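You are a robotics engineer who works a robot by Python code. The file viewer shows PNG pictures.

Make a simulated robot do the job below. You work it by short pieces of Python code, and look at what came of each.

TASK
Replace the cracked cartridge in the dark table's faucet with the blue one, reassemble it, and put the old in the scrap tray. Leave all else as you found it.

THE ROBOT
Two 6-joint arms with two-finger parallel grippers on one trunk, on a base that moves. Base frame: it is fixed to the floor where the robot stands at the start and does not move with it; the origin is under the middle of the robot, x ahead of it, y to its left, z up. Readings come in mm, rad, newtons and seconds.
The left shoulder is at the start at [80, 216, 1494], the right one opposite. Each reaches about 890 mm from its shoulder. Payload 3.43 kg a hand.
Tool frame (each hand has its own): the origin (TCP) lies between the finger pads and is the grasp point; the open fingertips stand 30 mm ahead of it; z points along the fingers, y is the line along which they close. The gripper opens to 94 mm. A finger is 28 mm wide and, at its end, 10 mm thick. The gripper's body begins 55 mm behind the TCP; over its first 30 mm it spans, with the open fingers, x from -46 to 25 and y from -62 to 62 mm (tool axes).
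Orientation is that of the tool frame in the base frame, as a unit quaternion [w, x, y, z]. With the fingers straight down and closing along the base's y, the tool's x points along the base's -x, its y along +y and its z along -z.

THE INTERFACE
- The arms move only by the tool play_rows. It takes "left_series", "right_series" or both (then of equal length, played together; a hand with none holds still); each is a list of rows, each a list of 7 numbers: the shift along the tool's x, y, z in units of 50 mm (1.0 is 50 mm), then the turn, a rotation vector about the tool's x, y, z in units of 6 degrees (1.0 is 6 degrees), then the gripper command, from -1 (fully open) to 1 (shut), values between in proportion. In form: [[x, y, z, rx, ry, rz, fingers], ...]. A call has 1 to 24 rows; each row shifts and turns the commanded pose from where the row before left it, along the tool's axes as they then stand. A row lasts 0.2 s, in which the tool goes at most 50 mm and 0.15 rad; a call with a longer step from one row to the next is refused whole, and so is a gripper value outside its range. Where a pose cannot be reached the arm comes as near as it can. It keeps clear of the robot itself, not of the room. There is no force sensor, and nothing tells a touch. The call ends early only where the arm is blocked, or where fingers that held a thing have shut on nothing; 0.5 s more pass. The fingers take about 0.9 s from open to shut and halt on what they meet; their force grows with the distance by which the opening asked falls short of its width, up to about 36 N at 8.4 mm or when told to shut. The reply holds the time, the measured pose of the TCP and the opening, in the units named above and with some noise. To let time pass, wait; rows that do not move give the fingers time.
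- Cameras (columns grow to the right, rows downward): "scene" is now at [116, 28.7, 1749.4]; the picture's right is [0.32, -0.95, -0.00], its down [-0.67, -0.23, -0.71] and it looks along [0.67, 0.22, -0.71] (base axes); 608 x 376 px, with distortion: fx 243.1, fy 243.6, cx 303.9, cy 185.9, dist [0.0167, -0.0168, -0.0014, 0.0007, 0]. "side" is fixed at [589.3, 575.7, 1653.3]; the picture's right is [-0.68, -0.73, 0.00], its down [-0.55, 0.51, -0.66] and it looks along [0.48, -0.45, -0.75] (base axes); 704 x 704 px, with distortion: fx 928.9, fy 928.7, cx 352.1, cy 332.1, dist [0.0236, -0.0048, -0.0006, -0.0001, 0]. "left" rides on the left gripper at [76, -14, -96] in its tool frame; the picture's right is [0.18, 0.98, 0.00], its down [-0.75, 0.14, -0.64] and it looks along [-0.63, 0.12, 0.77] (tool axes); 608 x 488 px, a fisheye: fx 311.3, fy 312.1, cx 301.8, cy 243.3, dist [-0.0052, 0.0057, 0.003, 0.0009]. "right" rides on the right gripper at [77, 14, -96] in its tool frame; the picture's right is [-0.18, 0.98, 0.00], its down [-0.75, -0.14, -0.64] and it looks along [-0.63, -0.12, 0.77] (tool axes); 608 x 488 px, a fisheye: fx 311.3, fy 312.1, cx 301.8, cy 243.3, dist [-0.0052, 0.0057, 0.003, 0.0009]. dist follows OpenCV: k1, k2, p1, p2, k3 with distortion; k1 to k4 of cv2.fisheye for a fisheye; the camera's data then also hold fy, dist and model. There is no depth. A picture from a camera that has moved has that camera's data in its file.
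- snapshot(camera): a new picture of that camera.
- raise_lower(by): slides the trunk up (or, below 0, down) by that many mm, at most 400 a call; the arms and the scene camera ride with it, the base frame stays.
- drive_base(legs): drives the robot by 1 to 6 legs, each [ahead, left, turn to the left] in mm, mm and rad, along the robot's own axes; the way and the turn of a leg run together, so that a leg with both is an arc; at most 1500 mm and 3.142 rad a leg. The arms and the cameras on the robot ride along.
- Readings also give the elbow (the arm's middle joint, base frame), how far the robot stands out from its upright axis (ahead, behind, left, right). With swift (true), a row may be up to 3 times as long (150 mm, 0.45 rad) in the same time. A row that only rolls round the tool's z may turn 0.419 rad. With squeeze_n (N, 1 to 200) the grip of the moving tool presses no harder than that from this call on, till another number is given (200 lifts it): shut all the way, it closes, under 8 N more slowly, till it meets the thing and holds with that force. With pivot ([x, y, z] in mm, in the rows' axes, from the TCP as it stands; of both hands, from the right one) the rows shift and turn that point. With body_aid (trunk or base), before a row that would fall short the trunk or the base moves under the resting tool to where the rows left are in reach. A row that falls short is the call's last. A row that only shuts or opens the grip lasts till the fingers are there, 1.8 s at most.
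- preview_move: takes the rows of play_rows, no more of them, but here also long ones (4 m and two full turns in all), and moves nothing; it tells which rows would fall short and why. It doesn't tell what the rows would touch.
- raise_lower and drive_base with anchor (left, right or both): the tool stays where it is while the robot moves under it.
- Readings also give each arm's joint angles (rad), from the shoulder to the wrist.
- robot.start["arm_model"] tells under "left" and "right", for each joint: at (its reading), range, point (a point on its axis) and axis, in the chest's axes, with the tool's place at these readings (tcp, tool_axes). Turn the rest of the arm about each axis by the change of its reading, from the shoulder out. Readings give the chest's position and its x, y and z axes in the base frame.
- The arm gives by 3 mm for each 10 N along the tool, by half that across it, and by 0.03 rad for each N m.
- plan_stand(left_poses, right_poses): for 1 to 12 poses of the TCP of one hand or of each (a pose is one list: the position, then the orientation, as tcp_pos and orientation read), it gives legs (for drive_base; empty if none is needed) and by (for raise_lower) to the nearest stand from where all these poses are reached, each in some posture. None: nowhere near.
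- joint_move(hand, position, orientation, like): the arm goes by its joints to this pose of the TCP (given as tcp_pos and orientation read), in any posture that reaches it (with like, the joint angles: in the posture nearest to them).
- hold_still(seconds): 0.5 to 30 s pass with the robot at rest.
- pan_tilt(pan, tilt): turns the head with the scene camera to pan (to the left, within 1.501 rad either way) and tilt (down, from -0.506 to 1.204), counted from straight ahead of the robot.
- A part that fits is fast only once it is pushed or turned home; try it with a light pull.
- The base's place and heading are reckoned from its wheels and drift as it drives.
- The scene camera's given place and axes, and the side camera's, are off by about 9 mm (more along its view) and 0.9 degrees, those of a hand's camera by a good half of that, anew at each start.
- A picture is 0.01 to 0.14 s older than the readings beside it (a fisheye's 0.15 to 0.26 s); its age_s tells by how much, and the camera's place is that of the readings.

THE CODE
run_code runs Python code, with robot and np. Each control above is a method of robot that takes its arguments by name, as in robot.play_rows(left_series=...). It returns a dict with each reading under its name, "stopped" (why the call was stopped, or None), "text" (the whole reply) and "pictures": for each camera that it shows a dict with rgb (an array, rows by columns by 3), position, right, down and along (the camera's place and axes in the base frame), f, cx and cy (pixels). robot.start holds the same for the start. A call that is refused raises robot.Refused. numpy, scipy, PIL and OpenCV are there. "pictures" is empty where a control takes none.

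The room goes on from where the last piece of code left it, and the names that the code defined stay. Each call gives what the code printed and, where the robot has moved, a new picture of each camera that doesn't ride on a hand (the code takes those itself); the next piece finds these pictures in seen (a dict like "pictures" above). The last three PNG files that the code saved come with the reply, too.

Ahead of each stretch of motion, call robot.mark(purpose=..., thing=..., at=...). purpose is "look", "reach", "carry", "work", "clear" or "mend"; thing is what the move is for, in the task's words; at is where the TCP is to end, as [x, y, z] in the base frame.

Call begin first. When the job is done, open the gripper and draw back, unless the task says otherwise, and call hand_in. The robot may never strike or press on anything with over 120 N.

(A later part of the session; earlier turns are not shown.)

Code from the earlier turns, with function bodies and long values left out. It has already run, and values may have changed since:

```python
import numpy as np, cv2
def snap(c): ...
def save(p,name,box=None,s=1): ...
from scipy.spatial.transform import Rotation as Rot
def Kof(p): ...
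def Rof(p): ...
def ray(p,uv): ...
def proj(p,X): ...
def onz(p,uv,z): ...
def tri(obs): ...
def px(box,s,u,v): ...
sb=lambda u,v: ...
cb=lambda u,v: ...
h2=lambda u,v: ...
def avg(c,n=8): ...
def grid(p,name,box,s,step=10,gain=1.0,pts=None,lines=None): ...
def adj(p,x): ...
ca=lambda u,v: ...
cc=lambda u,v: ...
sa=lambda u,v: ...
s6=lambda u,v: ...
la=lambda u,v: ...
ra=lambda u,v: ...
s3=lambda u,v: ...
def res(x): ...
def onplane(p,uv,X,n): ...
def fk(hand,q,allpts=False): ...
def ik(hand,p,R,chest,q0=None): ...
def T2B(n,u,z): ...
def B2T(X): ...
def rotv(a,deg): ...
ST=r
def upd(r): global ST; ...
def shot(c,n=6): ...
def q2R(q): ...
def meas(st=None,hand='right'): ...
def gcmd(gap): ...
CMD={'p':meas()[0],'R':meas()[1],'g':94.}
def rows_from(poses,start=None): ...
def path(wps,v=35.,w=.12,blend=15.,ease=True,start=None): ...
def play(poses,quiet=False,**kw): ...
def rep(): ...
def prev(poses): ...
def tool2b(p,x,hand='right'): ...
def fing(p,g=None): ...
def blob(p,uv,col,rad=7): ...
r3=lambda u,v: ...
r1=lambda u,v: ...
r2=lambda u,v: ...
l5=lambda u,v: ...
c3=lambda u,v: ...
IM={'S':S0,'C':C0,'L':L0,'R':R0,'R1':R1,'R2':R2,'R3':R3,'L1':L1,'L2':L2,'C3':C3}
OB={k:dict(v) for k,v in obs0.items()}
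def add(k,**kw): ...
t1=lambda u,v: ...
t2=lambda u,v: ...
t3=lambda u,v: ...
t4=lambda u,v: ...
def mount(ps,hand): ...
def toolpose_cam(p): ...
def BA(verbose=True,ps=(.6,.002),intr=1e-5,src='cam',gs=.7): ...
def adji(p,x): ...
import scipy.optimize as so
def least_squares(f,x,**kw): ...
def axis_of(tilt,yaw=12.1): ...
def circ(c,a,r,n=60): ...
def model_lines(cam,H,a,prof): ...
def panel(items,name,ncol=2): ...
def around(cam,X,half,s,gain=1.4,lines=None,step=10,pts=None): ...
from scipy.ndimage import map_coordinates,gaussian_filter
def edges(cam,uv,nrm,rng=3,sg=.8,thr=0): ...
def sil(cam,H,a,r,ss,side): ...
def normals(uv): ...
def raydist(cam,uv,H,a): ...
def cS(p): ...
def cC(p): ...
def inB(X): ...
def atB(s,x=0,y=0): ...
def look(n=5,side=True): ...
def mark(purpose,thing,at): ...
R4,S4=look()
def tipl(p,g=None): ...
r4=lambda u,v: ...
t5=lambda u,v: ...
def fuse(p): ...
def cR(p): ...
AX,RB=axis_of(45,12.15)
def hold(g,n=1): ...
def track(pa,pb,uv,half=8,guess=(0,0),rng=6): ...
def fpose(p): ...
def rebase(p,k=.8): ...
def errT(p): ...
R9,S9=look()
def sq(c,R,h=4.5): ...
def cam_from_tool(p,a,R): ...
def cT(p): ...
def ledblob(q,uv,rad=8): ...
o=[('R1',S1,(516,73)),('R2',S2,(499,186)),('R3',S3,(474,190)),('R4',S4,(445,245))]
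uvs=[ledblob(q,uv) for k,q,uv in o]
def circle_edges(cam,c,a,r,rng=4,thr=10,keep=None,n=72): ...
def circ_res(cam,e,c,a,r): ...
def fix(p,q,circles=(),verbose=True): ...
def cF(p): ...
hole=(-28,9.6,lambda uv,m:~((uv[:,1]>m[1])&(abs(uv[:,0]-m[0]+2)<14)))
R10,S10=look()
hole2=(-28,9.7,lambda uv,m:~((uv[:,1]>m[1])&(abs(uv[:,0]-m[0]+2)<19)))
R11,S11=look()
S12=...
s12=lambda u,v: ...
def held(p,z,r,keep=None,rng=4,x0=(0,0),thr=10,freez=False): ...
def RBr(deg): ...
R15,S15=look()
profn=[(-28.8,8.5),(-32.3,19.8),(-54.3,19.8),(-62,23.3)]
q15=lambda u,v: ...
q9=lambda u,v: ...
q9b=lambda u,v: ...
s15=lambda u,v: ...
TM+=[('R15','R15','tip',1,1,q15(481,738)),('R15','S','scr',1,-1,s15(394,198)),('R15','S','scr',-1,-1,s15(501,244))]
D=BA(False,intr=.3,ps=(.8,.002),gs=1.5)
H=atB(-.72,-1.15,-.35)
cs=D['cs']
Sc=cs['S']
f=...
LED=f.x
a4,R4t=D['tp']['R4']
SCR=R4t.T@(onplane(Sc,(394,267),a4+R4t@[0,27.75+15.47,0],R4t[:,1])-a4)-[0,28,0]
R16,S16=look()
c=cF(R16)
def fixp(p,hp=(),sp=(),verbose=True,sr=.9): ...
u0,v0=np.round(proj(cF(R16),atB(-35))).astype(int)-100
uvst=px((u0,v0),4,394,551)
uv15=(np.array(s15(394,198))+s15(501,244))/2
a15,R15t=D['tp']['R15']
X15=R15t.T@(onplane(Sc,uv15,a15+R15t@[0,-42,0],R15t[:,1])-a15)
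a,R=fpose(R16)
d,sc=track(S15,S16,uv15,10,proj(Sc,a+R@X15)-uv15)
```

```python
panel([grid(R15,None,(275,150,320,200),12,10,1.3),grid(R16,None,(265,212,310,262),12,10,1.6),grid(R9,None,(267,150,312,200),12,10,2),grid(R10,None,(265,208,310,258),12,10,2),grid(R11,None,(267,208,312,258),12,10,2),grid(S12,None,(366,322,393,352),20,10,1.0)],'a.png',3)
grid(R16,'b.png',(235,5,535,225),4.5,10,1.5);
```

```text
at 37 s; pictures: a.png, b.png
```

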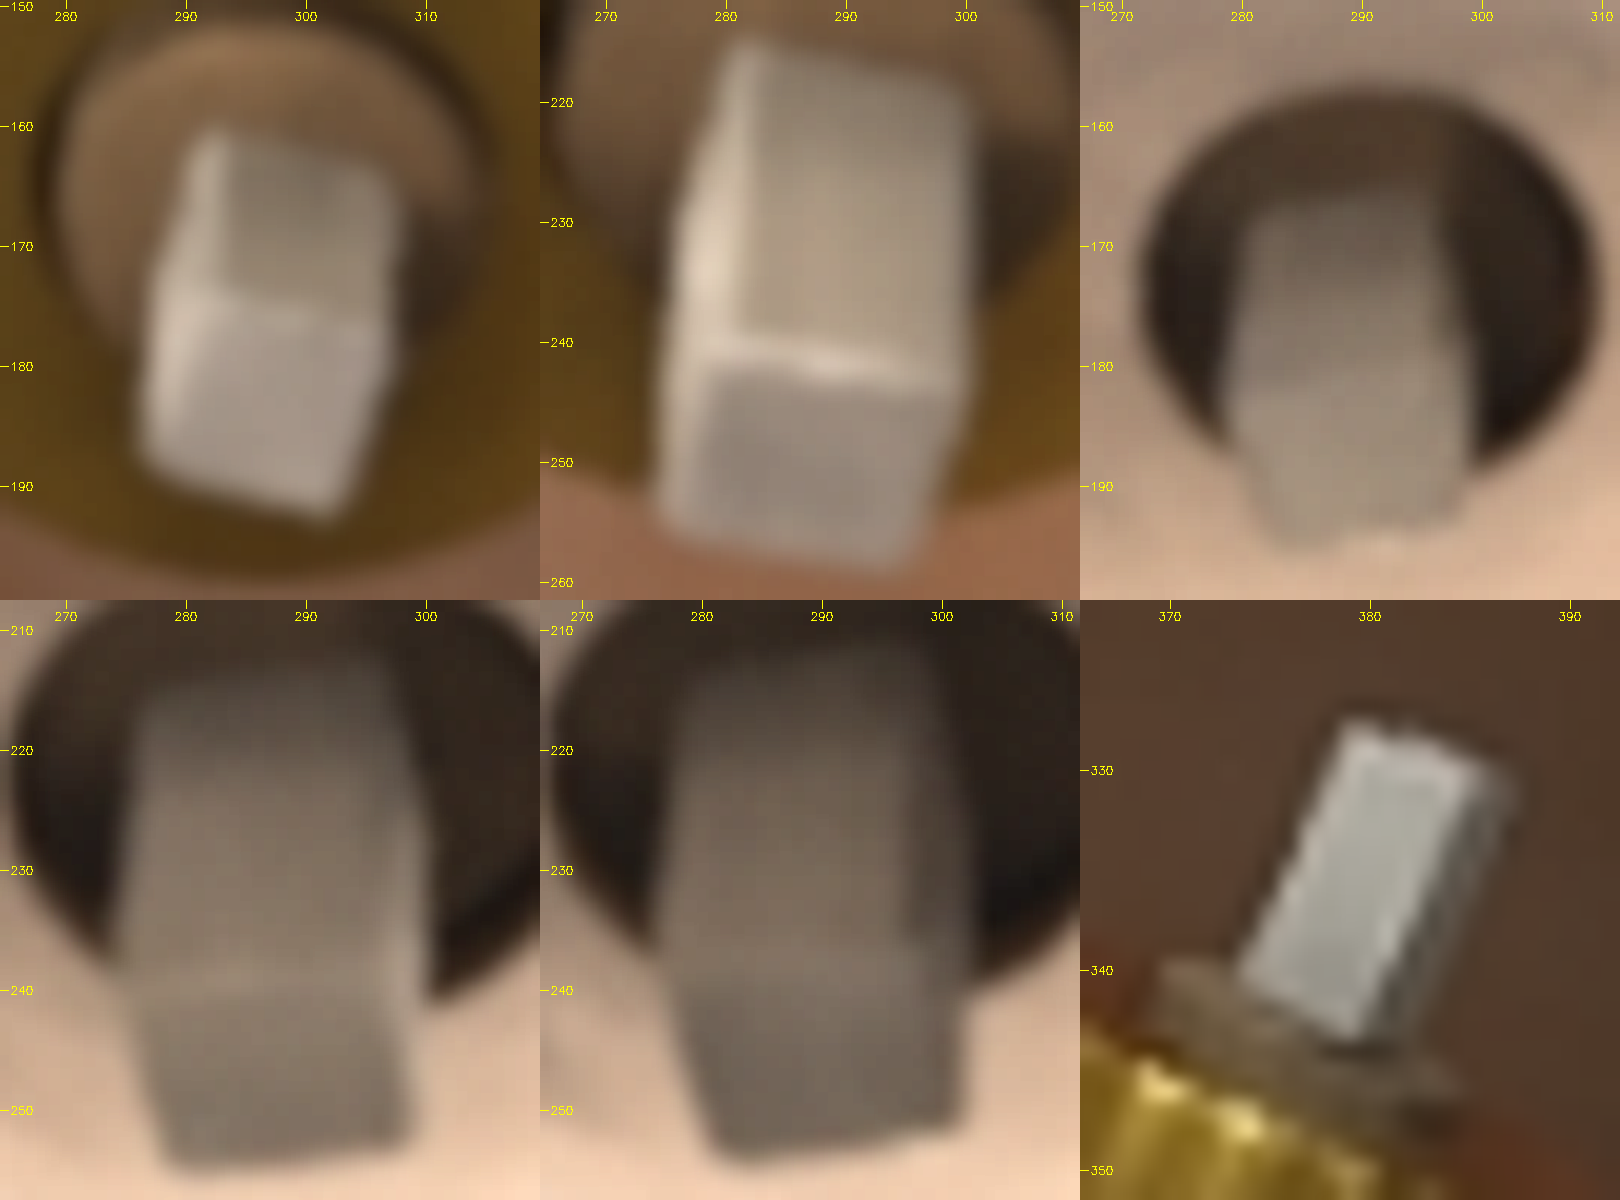

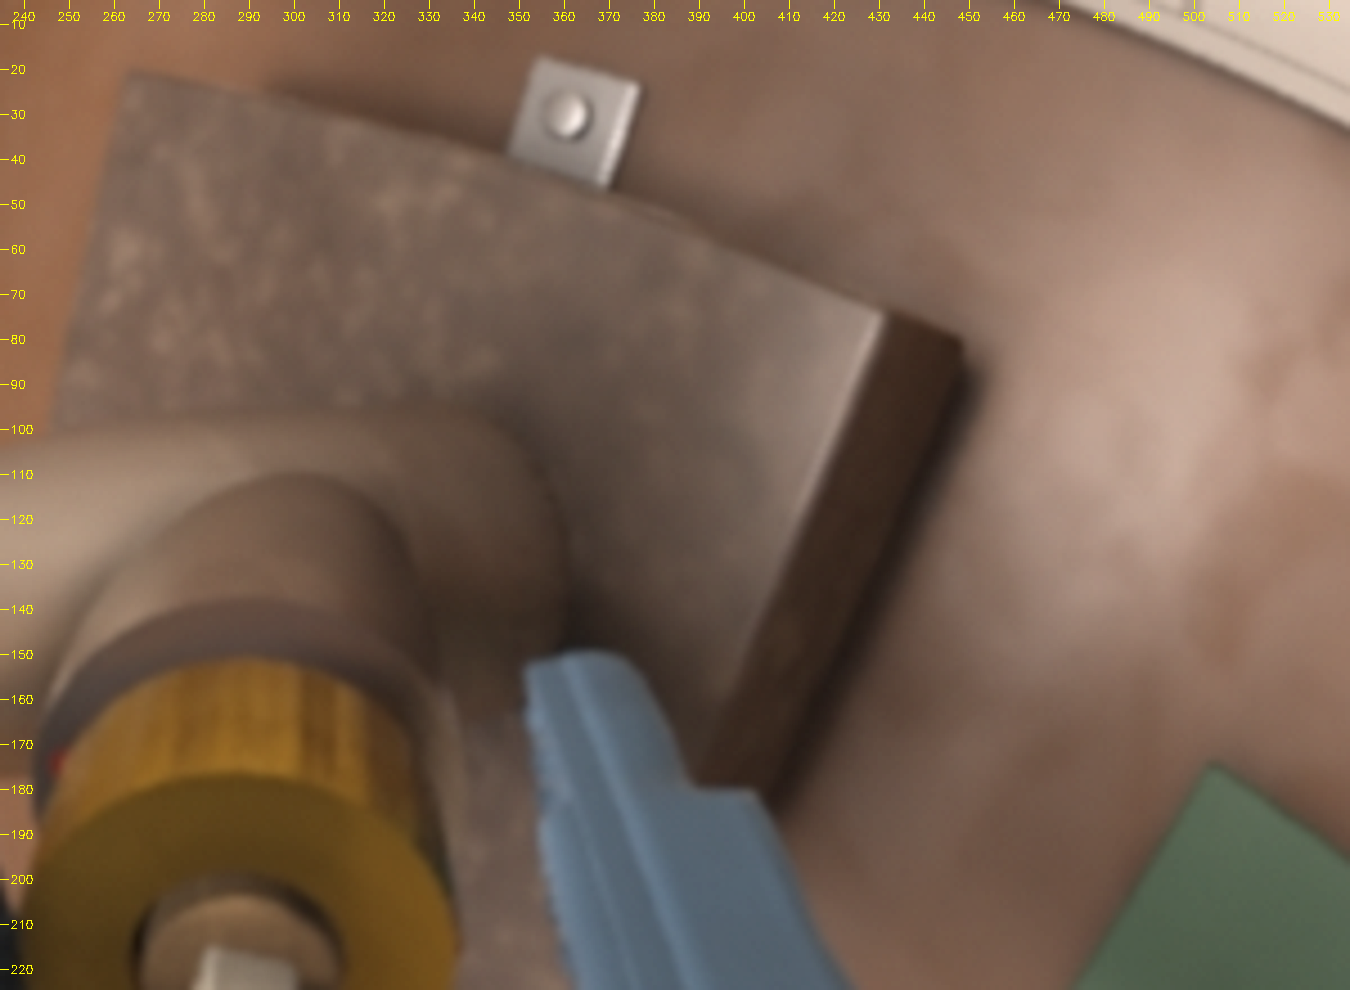

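```python
q16=lambda u,v:px((235,5),4.5,u,v)
IM['R16']=fuse(R16);IM['R10']=fuse(R10)
add('ostem',R15=(297.5,183.8),R16=(287.0,250.5),R9=(289.5,187.7),R10=(287.7,247.2),S=(382.9,328.8))
add('blkBLt',R16=q16(127,68));add('blkBRt',R16=q16(889,309));add('blkBRb',R16=q16(965,339));add('matBL',R16=q16(1210,759))
add('screwB',R15=q15(521,115),R16=q16(567,116))
TM+=[('R16','S','scr',1,-1,np.array(s15(394,198))+d),('R16','S','scr',-1,-1,np.array(s15(501,244))+d)]
for k,p,q in(('R9',R9,S9),('R10',R10,S10)):
    a,R=fpose(p);dd,sc=track(S4,q,(394,267),8,proj(Sc,a+R@(SCR+[0,29,0]))-[394,267],4);print(dd,sc)
    TM+=[(k,'S','scr',-1,1,t5(407,105)+dd),(k,'S','scr',1,1,t5(493,146)+dd)]
for k in('blkFRb','blkFRt','blkFLt','screw'):
    uv=np.array(OB[k]['R9']);dd,sc=track(R9,R10,uv,5,proj(cR(R10),D['P'][k])-uv,5);print(k,dd,sc)
    if sc>.8:add(k,R10=uv+dd)
D=BA(False,intr=.3,ps=(.8,.002),gs=1.5)
for k in('R4','R9','R10','R15','R16'):
    a,R=D['tp'][k];print(k,'tool',inB(a),'stem in tool',R.T@(D['P']['ostem']-a))
print('dots',inB((D['P']['red']+D['P']['blue'])/2),'stem',inB(D['P']['ostem']),{c:np.round(proj(D['cs'][c],D['P']['ostem'])-uv,1) for c,uv in OB['ostem'].items()})
for k,s_,r_,kp in(('R15',-32.3,19.8,None),('R16',-32.3,19.8,None),('R9',-27.5,9.7,hole[2]),('R10',-27.5,9.7,hole2[2])):
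    c=D['cs'][k];x=np.zeros(3)
    for rg in(4,2.5):
        e=circle_edges(c,atB(s_,x[0],x[1]),AX,r_+x[2],rg,6,kp);f=so.least_squares(lambda x:circ_res(c,e,atB(s_,x[0],x[1]),AX,r_+x[2])/.25,x,loss='cauchy');x=f.x
    print(k,x,len(e),np.sqrt(np.median(f.fun**2)))
for nm,q in[('nut top L',(987,488)),('nut top R',(1171,570)),('nut bot R',(1127,672)),('nut bot L',(946,580)),('shoulder R',(1128,712))]:
    print(nm,*raydist(D['cs']['S'],[s12(*q)],H,AX))
```

```text
[  4. -11.] 0.9410931468009949
[-11.75  26.5 ] 0.9379061460494995
blkFRb [-20.75   8.25] 0.9970858693122864
blkFRt [-20.75   8.  ] 0.981634259223938
blkFLt [ 4.75 -0.5 ] 0.9777969717979431
screw [-7.75  0.75] 0.941254198551178
cost 105.53160218406734 289
{'S': array([ 7.808,  4.649, -2.129, -0.006,  0.008,  0.012]), 'C': array([-2.953, -0.647,  9.308,  0.011, -0.015, -0.005]), 'L': array([ -3.12 ,   0.318, -11.786,   0.004,   0.001,  -0.005]), 'R': array([ 4.148,  2.563,  7.204, -0.002,  0.002, -0.003])} [0.256 0.612 0.837 0.002 0.002 0.001]
in {'S': array([ 0.   , -0.   , -0.012, -0.   ]), 'C': array([ 0.001,  0.141,  0.159, -0.   ]), 'L': array([-0.001, -0.014,  0.1  , -0.001]), 'R': array([ 0.001, -0.076, -0.211,  0.001])} {54: np.float64(-1.3564049326923022), 56: np.float64(-0.30913253407303964), 58: np.float64(-0.43040334940806313), 61: np.float64(2.457086482619538), 94: np.float64(0.0551199856546929)}
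drift [0.374 1.523 0.001] zt 738.986693870291 1.1068122433112253 tf [ 13.565   1.422  31.566   7.501  15.055 -46.991] yaw 12.179734294035718 0.1036611639892517
R [-0.271 -0.084 -0.224] [-0.48   1.045  0.273]
R1 [-1.626 -0.174 -0.068] [-1.091  1.743  0.506]
R2 [ 0.618  0.259 -0.981] [ 1.469 -0.674 -1.809]
R3 [0.161 0.513 0.181] [ 0.489 -1.189  0.253]
R4 [-0.066 -0.789 -0.889] [-2.007  0.532 -0.526]
R15 [-0.564 -0.7    1.227] [ 2.375 -4.182  3.991]
R9 [ 0.439 -0.033  0.131] [ 0.967 -0.044 -0.488]
R16 [ 0.587  0.612 -0.549] [-2.25   3.905 -1.579]
R10 [0.591 0.589 1.087] [0.531 0.081 0.096]
matBR [  19.587 -325.673  741.279] [0.7 0.8 1.2]
matBL [  18.796 -116.127  741.101] [0.5 0.6 1.2]
stem [-149.718 -287.677  802.282] [1.4 1.9 2.2]
cardBR [ 114.841 -228.417  743.207] [1.8 1.1 2.5]
red [-10.816 -81.393 912.978] [0.4 0.6 0.8]
blue [-10.936 -88.726 905.908] [0.4 0.6 0.8]
R4 tool [ 0.589 -1.872  8.78 ] stem in tool [ 0.166  1.234 21.297]
R9 tool [ 0.43   1.068 20.405] stem in tool [ 0.101 -1.818 32.926]
R10 tool [  0.966   0.41  -21.052] stem in tool [-0.235 -1.133 -8.531]
R15 tool [ 3.171  0.606 18.628] stem in tool [ 1.708  2.333 31.143]
R16 tool [ -1.004  -1.758 -21.194] stem in tool [-1.139 -1.656 -8.667]
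dots [ 0.912 -0.341  0.068] stem [  0.694  -0.719 -12.522] {'R15': array([0. , 1.6]), 'R9': array([-0.1,  0.2]), 'S': array([0.2, 0.2]), 'R16': array([-0.1, -0.9]), 'R10': array([0.1, 0.1])}
R15 [ 0.401  0.143 -0.295] 66 0.254298326775721
R16 [ 1.435 -0.304  0.053] 46 0.38046995297472613
R9 [ 0.143 -0.682 -0.034] 52 0.09089646551833369
R10 [-0.049 -0.74   0.044] 51 0.08476226799782438
nut top L [-18.807] [-32.249]
nut top R [20.766] [-32.473]
nut bot R [20.969] [-54.608]
nut bot L [-18.976] [-52.337]
shoulder R [24.336] [-61.828]
at 37 s; pictures: none, as the robot has not moved
```

```python
def still(t=.5): upd(robot.hold_still(seconds=t))
still();R17,S17=look()
print(track(R16,R17,(287,245),14),track(R16,R17,(432,73),10),track(S16,S17,uv15+d,10),R16['age_s'],R15['age_s'],R17['age_s'])
```

```text
cmd [ -0.   -0.  -19.5] cam [  0.566  -1.706 -20.1  ] [ 0.11  -0.047  0.064] tcp [ -1.189  -1.7   -20.979] [-0.013 -0.08   0.073]
(array([0.5 , 0.25]), 0.9832892417907715) (array([ 0.75, -0.5 ]), 0.9976657032966614) (array([0.  , 0.25]), 0.9870472550392151) 0.188 0.202 0.199
at 38 s; pictures: scene, side
```

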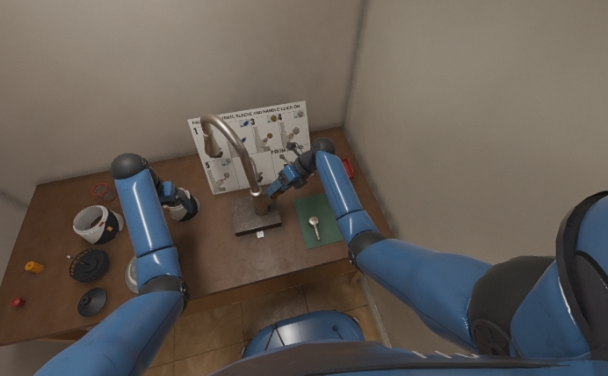

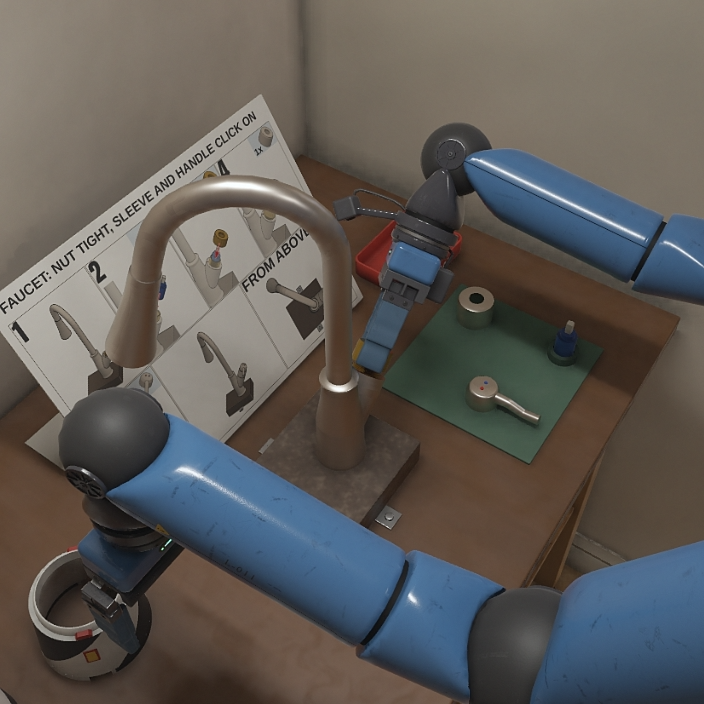

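```python
CMD['p']=atB(-21.2,-1.2,-1.7)
H=atB(0,.55,-.5)
CAL=D['cal'];INR=D['in']['R'];cs=D['cs'];Sc=cs['S']
f=so.least_squares(lambda x:np.concatenate([proj(Sc,D['tp'][k][0]+D['tp'][k][1]@x)-uv for (k,_,_),uv in zip(o,uvs)]),[25,0,-80]);LED=f.x
a4,R4t=D['tp']['R4']
SCR=R4t.T@(onplane(Sc,(394,267),a4+R4t@[0,27.85+15.05,0],R4t[:,1])-a4)-[0,28,0]
play([(atB(-20),RBr(155),47),(atB(-20),RBr(155),0)])
R18,S18=look();print(track(R17,R18,(287,245),14))
def turn(a0,a1,s0,s1,g,step=8.4):
    n=int(np.ceil(abs(a1-a0)/step));return [(atB(s0+(s1-s0)*t),RBr(a0+(a1-a0)*t),g) for t in np.arange(1,n+1)/n]
if 35<ST['right_finger_gap']<43:
    mark('work','faucet nut',atB(-20))
    play([(atB(-20),RBr(a),0) for a in(149,140,126,108,90,72,54,36,18,6,0,0)])
    R19,S19=look()
    panel([grid(p,None,(200,110,400,300),4,10,1.4) for p in(R18,R19)],'a.png')
    panel([grid(p,None,(335,310,415,395),7,10,1.3) for p in(S12,S18,S19)],'b.png',3)
```

```text
t 39.6 T [-11.18  -70.731 895.   ] err tool [-0.536 -0.336  0.277] deg [-0.013 -0.08   0.073] gap 39.3 q [-0.073, 0.391, 0.0, 1.321, 0.784, -1.632, 2.847] chest [470.9, 19.8, 1353.1]
 cmd [  0.   0. -20.] cam [  1.289  -1.481 -18.608] [ 0.13  -0.204  0.027] tcp [  0.628   0.078 -20.277] [-0.013 -0.08   0.073]
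(array([ 4.25, -6.  ]), 0.9108217358589172)
t 42.2 T [-10.306 -71.428 896.2  ] err tool [-0.244  0.432 -1.066] deg [ 0.024  0.308 -0.28 ] gap 39.2 q [-0.073, 0.394, 0.0, 1.316, 0.785, -1.634, 0.138] chest [470.7, 19.4, 1353.1]
 cmd [  0.   0. -20.] cam [  0.637   0.215 -19.013] [ 0.082  0.272 -0.181] tcp [ -0.244   0.432 -18.934] [ 0.024  0.308 -0.28 ]
at 42 s; pictures: scene, side, a.png, b.png
```

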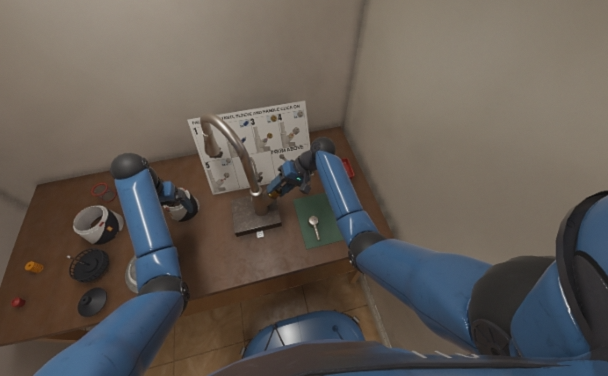

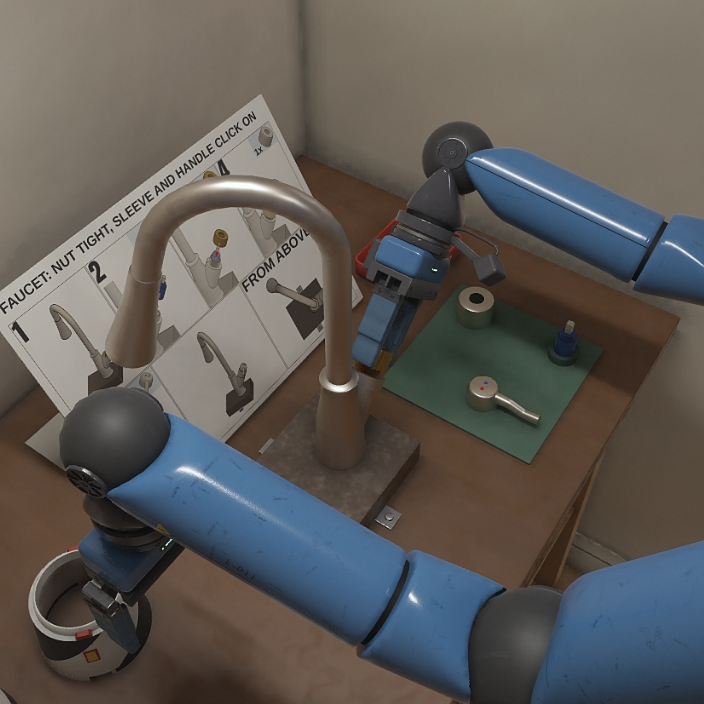

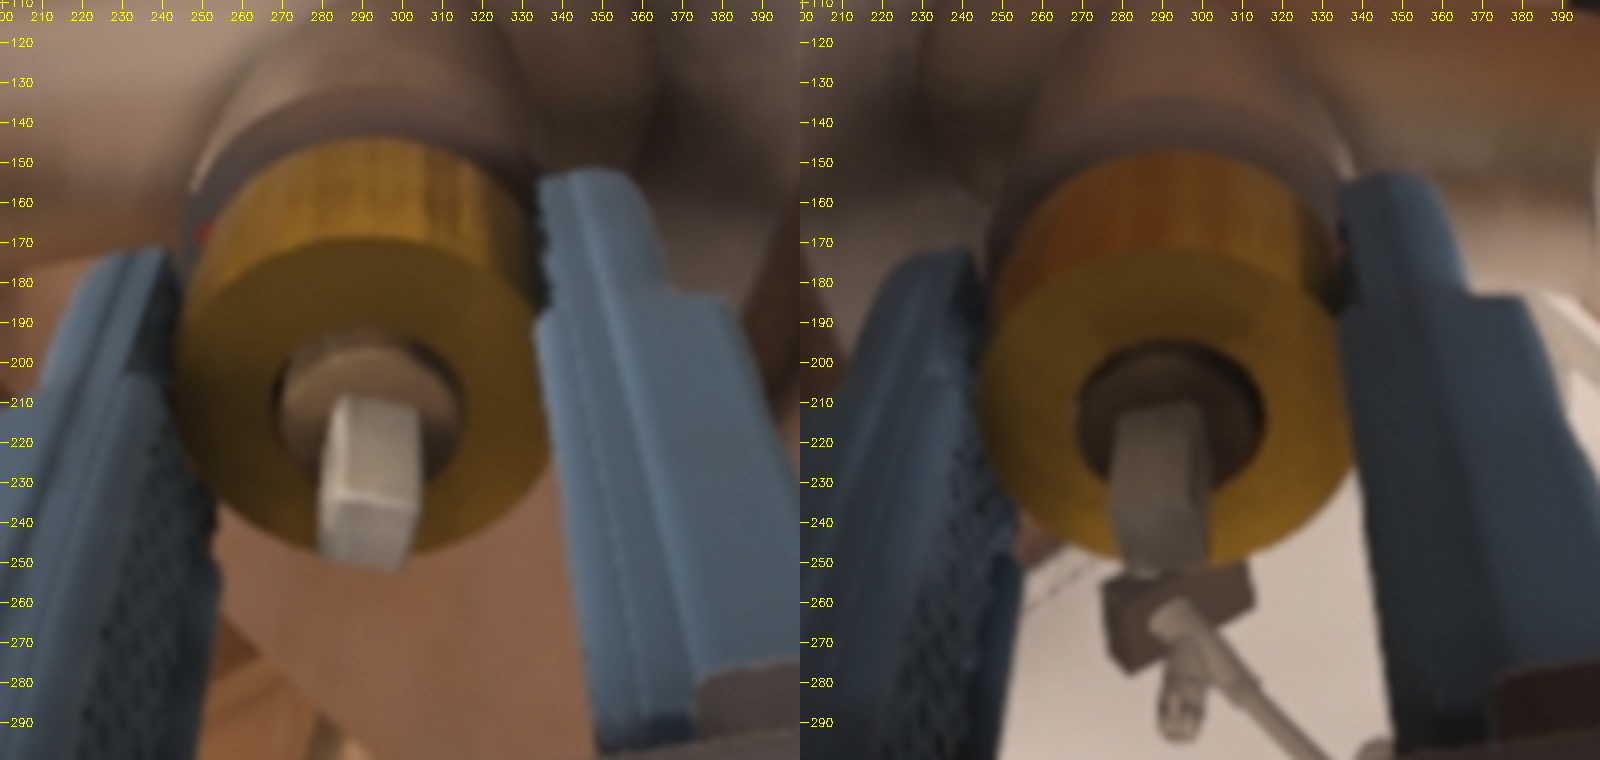

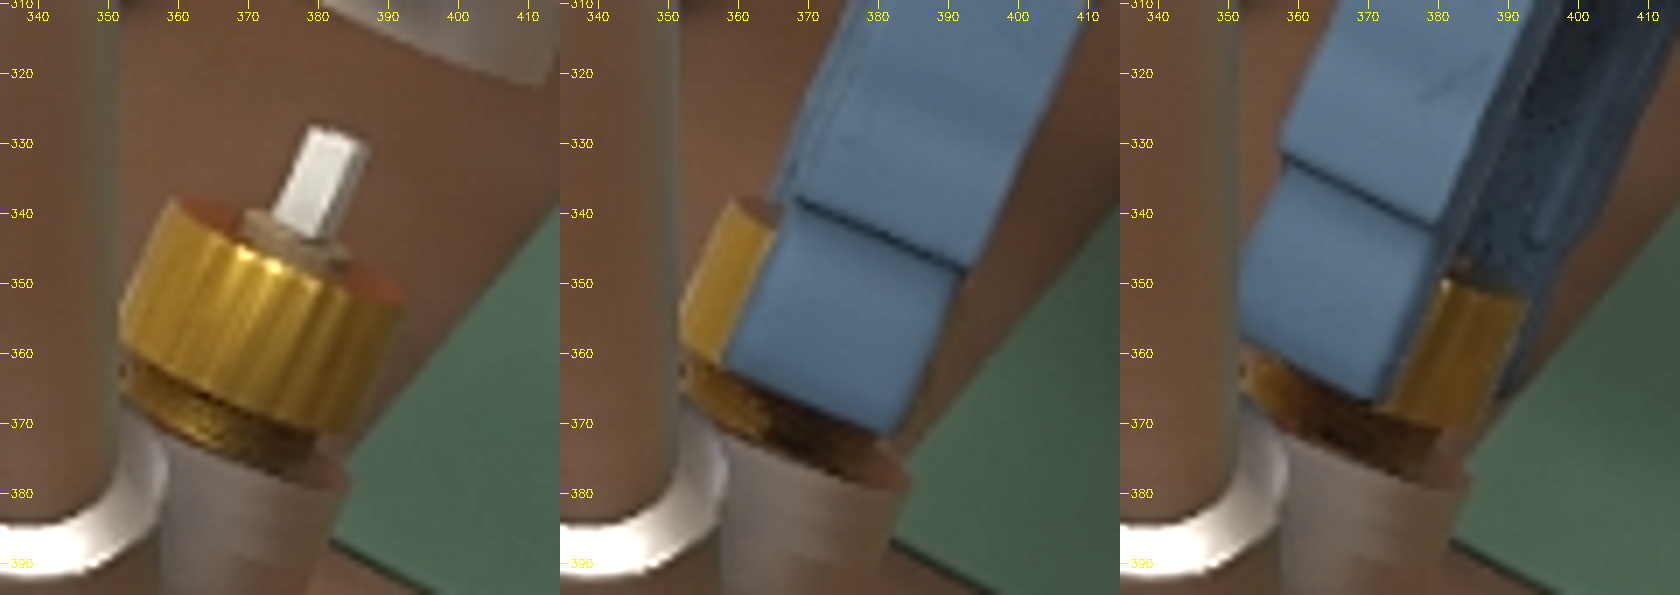

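```python
def prof_s(q,phis,r=19.8,ss=np.arange(-64,-20,.1)):
    """brightness along the nut's flank in the side picture; phi 0 = +x of branch, 90 = top"""
    img=q['rgb'].astype(float);out=[]
    for ph in phis:
        uv=proj(Sc,np.array([atB(s,r*np.cos(np.radians(ph)),r*np.sin(np.radians(ph))) for s in ss]))
        out.append([map_coordinates(img[...,c],[uv[:,1],uv[:,0]],order=3) for c in range(3)])
    return ss,np.mean(out,0)
def nutbot(q,phis=(45,50,55,60,65),lo=-57,hi=-44):
    ss,v=prof_s(q,phis);g=np.gradient(gaussian_filter(v[0]+v[1],4));m=(ss>lo)&(ss<hi);i=g[m].argmax();return round(ss[m][i],2),round(g[m][i],2)
print(nutbot(S12),nutbot(S15),nutbot(S19))
play([(atB(-16.5),RBr(a),0) for a in(-8,-26,-46,-66,-86,-106,-126,-146,-164,-175,-175)])
R20,S20=look();print(nutbot(S20))
panel([grid(R20,None,(200,110,400,300),3,10,1.4)]+[grid(p,None,(335,310,415,395),7,10,1.3) for p in(S19,S20)],'b.png',3)
```

```text
(np.float64(-54.0), np.float64(4.7)) (np.float64(-54.0), np.float64(4.73)) (np.float64(-53.1), np.float64(2.32))
t 44.6 T [-11.074 -71.673 895.8  ] err tool [-0.52   0.068  2.544] deg [-0.016 -0.288  0.194] gap 39.2 q [-0.073, 0.393, 0.0, 1.319, 0.785, -1.634, -2.909] chest [469.4, 20.0, 1353.4]
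 cmd [ -0.   -0.  -16.5] cam [  0.985  -0.044 -17.129] [ 0.104 -0.269  0.142] tcp [  0.524  -0.023 -19.044] [-0.016 -0.288  0.194]
(np.float64(-52.7), np.float64(3.72))
at 45 s; pictures: scene, side, b.png
```

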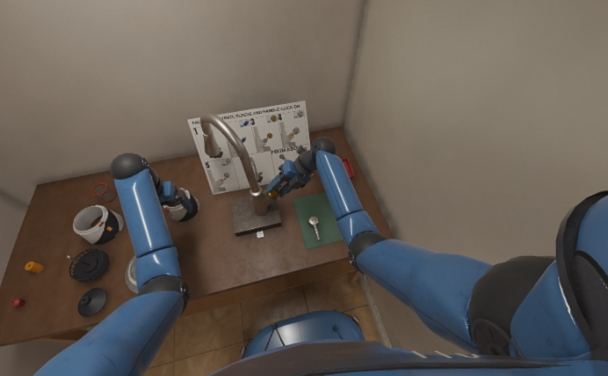

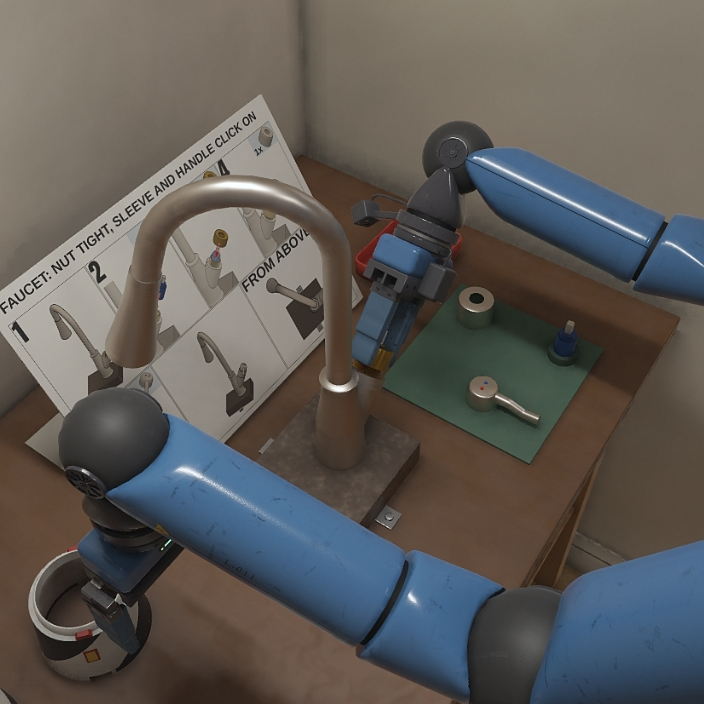

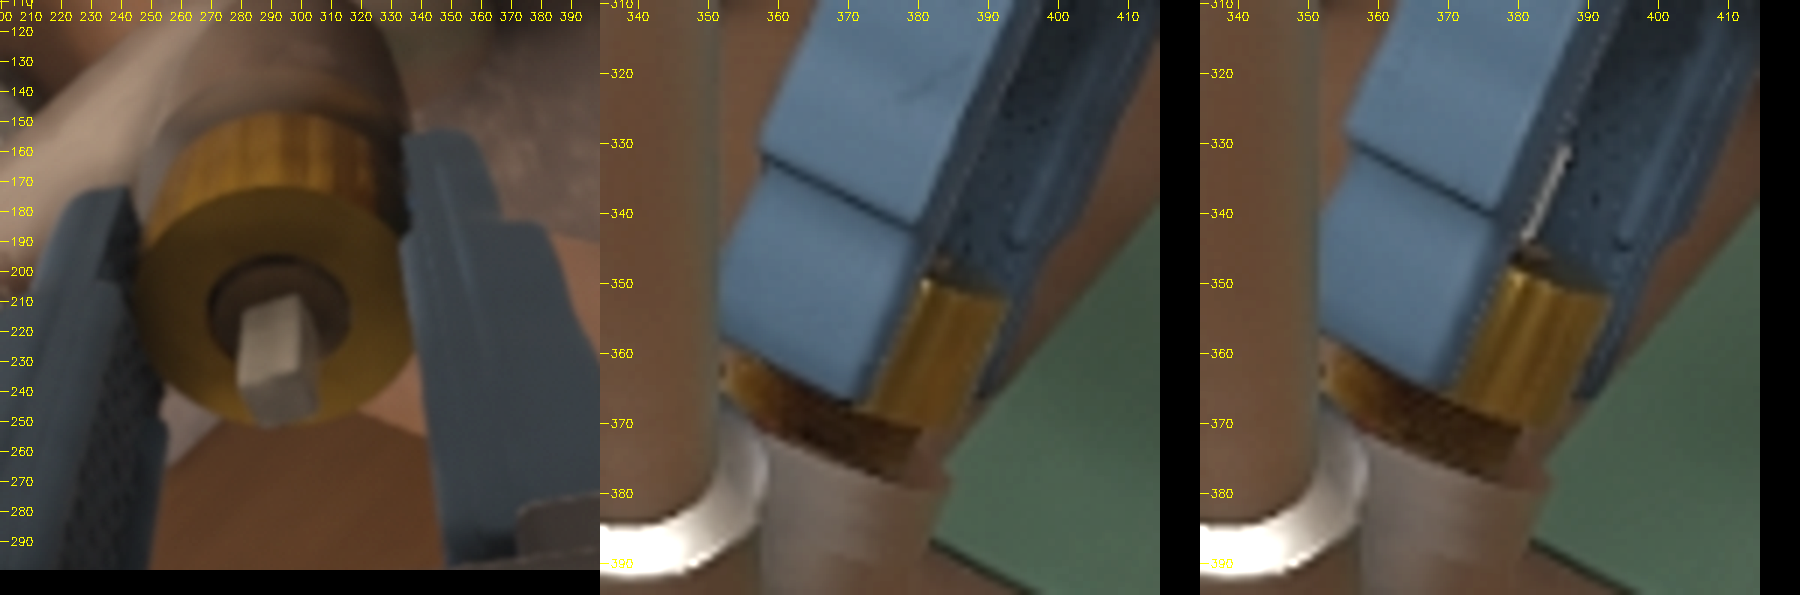

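```python
def rolls(a0,a1,s,g,step=23.5):
    n=int(np.ceil(abs(a1-a0)/step))+1;w=np.ones(n);w[0]=w[-1]=.5
    return [(atB(s),RBr(a0+(a1-a0)*t),g) for t in np.cumsum(w)/w.sum()]
print([held(p,12,19.6,thr=5) for p in(R18,R19,R20)])
play([(atB(-18.5),RBr(-175),0),(atB(-18.5),RBr(-175),51)]+rolls(-175,155,-18.5,51)+[(atB(-18.5),RBr(155),0)])
R21,S21=look();print(held(R21,12,19.6,thr=5))
play([(atB(-15),RBr(147),0)]+rolls(147,0,-15,0,21)+[(atB(-15),RBr(0),0)])
R22,S22=look();print(nutbot(S22),held(R22,12,19.6,thr=5))
panel([grid(R22,None,(200,110,400,300),3,10,1.4)]+[grid(p,None,(335,310,415,395),7,10,1.3) for p in(S19,S22)],'b.png',3)
```

```text
[(array([ 0.407, -0.233,  0.181]), 56, np.float64(0.32)), (array([-0.837, -0.252,  0.212]), 45, np.float64(0.38)), (array([-0.925, -0.253,  0.165]), 56, np.float64(0.43))]
t 50.1 T [-11.38  -72.631 896.3  ] err tool [-0.901 -0.039 -0.485] deg [ 0.026 -0.224  0.016] gap 39.2 q [-0.073, 0.394, 0.0, 1.321, 0.785, -1.637, 2.848] chest [469.7, 19.7, 1353.4]
 cmd [ -0.   -0.  -18.5] cam [  0.128  -1.245 -17.149] [ 0.104 -0.301  0.012] tcp [  0.833  -0.346 -18.015] [ 0.026 -0.224  0.016]
(array([-0.671, -0.166,  0.028]), 61, np.float64(0.44))
t 52.3 T [-12.316 -72.227 897.3  ] err tool [1.768 0.649 2.594] deg [-0.111  0.228  0.181] gap 39.2 q [-0.07, 0.389, 0.0, 1.33, 0.785, -1.639, 0.145] chest [469.8, 20.5, 1353.4]
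 cmd [ -0.   0. -15.] cam [  0.991   0.569 -16.47 ] [0.18  0.076 0.07 ] tcp [  1.768   0.649 -17.594] [-0.111  0.228  0.181]
(np.float64(-52.2), np.float64(2.48)) (array([-0.595, -0.147,  0.11 ]), 48, np.float64(0.4))
at 52 s; pictures: scene, side, b.png
```

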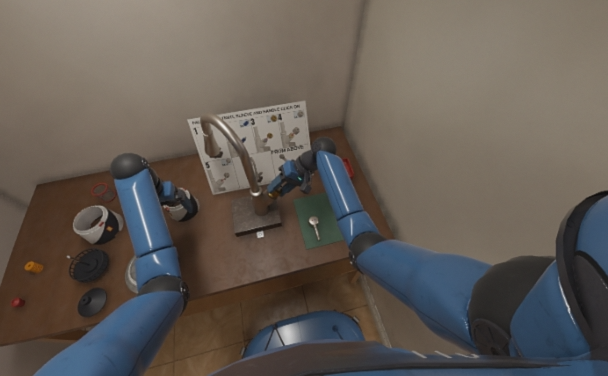

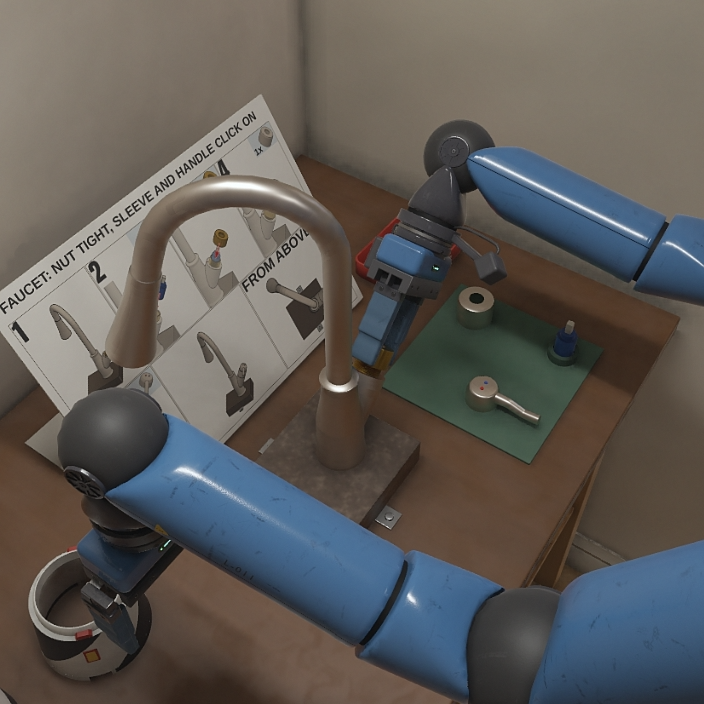

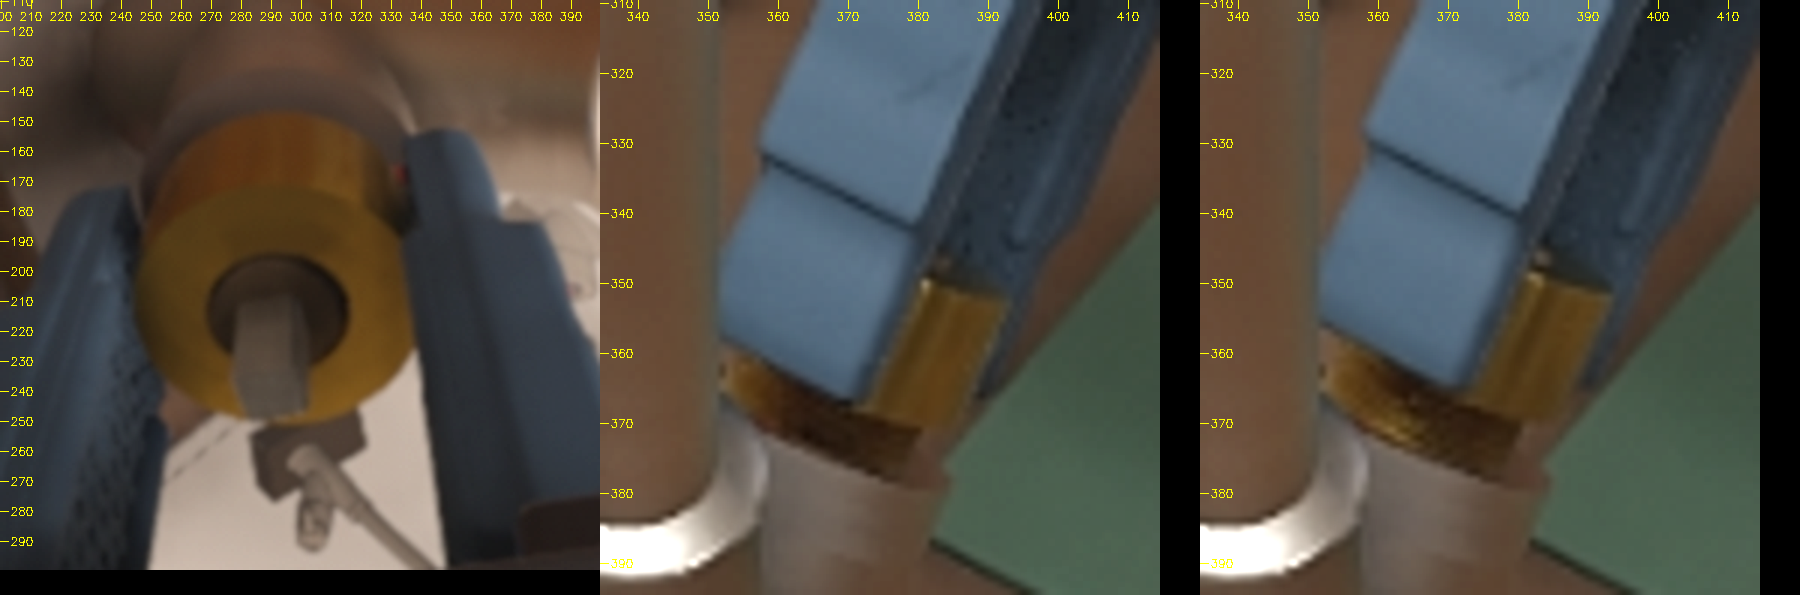

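```python
play([(atB(-13.5),RBr(-8),0)]+rolls(-8,-175,-13.5,0,21)+[(atB(-13.5),RBr(-175),0)])
R23,S23=look();print(nutbot(S23),held(R23,12,19.6,thr=5))
panel([grid(R23,None,(200,110,400,300),3,10,1.4)]+[grid(p,None,(335,310,415,395),7,10,1.3) for p in(S20,S23)],'b.png',3)
```

```text
t 54.6 T [-11.232 -73.378 896.9  ] err tool [-0.645  0.508  3.562] deg [-0.029  0.073  0.17 ] gap 39.2 q [-0.07, 0.389, 0.0, 1.333, 0.784, -1.639, -2.906] chest [470.3, 20.9, 1353.4]
 cmd [  0.   -0.  -13.5] cam [ -0.368  -0.631 -14.588] [-0.02   0.001  0.071] tcp [  0.687  -0.45  -17.062] [-0.029  0.073  0.17 ]
(np.float64(-51.2), np.float64(4.65)) (array([-0.648, -0.128,  0.069]), 58, np.float64(0.34))
at 55 s; pictures: scene, side, b.png
```

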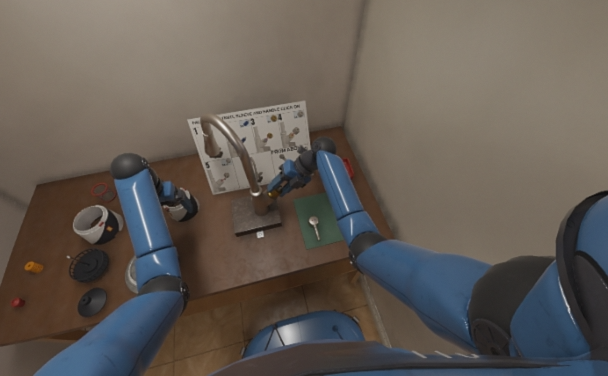

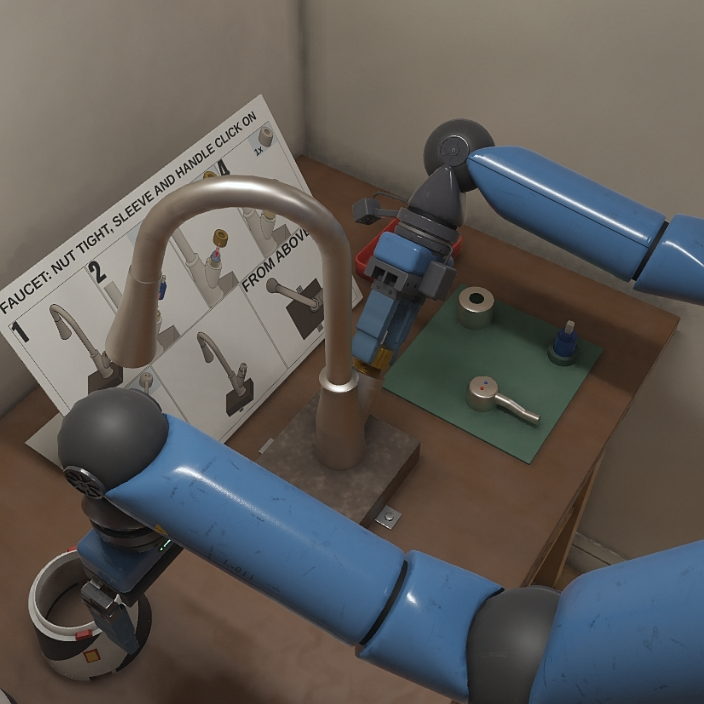

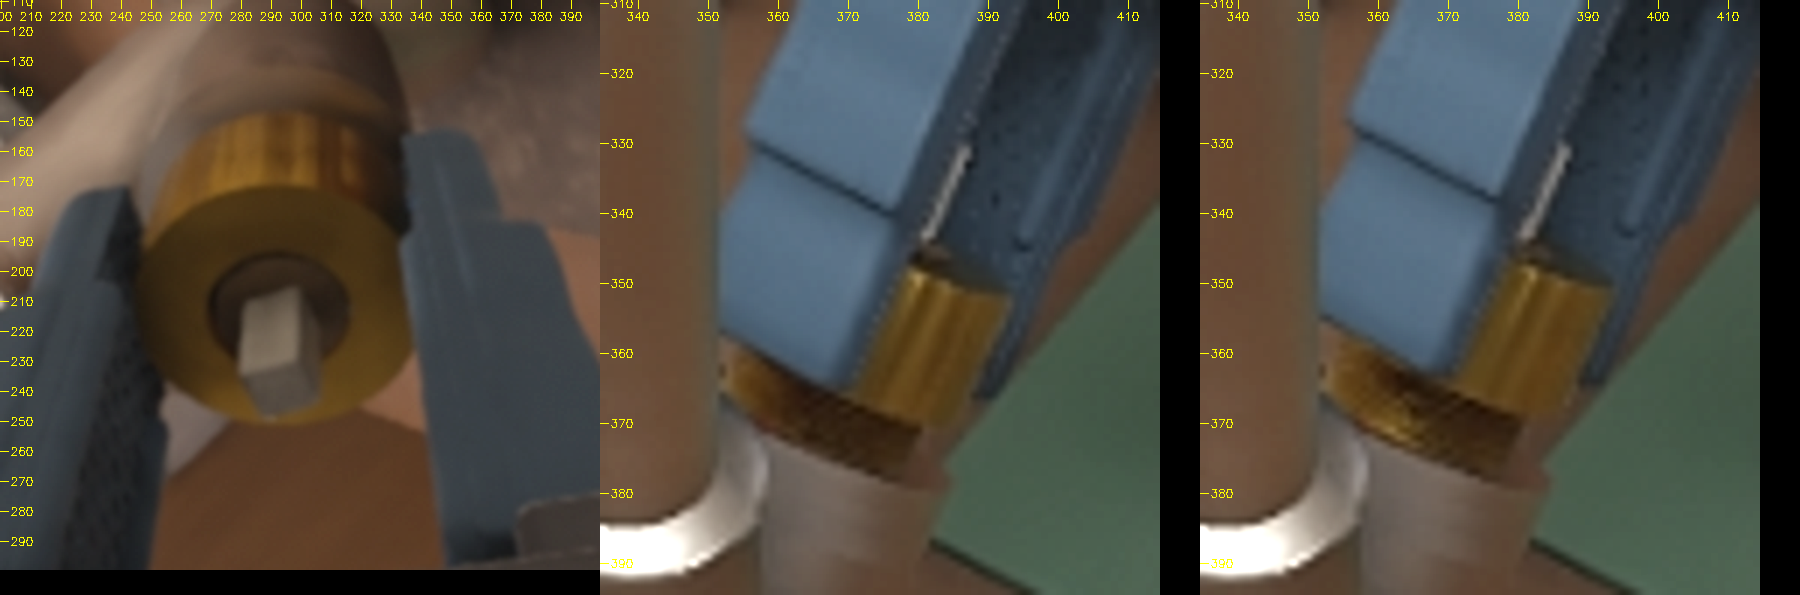

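```python
play([(atB(-17),RBr(-175),0),(atB(-17),RBr(-175),51)]+rolls(-175,155,-17,51)+[(atB(-17),RBr(155),0)],quiet=True)
R24,S24=look(2);print(held(R24,12,19.6,thr=5),ST['right_finger_gap'])
play([(atB(-12.8),RBr(147),0)]+rolls(147,0,-12.8,0,21)+[(atB(-12.8),RBr(0),0)])
R25,S25=look();print(nutbot(S25),held(R25,12,19.6,thr=5))
panel([grid(R25,None,(200,110,400,300),3,10,1.4)]+[grid(p,None,(335,310,415,395),7,10,1.3) for p in(S22,S25)],'b.png',3)
```

```text
cmd [ -0.   0. -17.] cam [  0.272  -0.321 -16.582] [ 0.098 -0.355  0.266] tcp [ -0.097   0.585 -17.814] [ 0.001 -0.199  0.394]
(array([-1.336, -0.202,  0.062]), 56, np.float64(0.31)) 39.2
t 62.3 T [-12.797 -73.045 899.1  ] err tool [2.251 1.344 2.944] deg [0.171 0.302 0.361] gap 39.2 q [-0.07, 0.387, 0.0, 1.337, 0.785, -1.644, 0.152] chest [470.3, 20.9, 1353.4]
 cmd [ -0.    0.  -12.8] cam [  1.183   0.881 -14.928] [0.092 0.06  0.273] tcp [  2.251   1.344 -15.744] [0.171 0.302 0.361]
(np.float64(-50.5), np.float64(3.24)) (array([-1.266, -0.21 ,  0.164]), 49, np.float64(0.51))
at 62 s; pictures: scene, side, b.png
```

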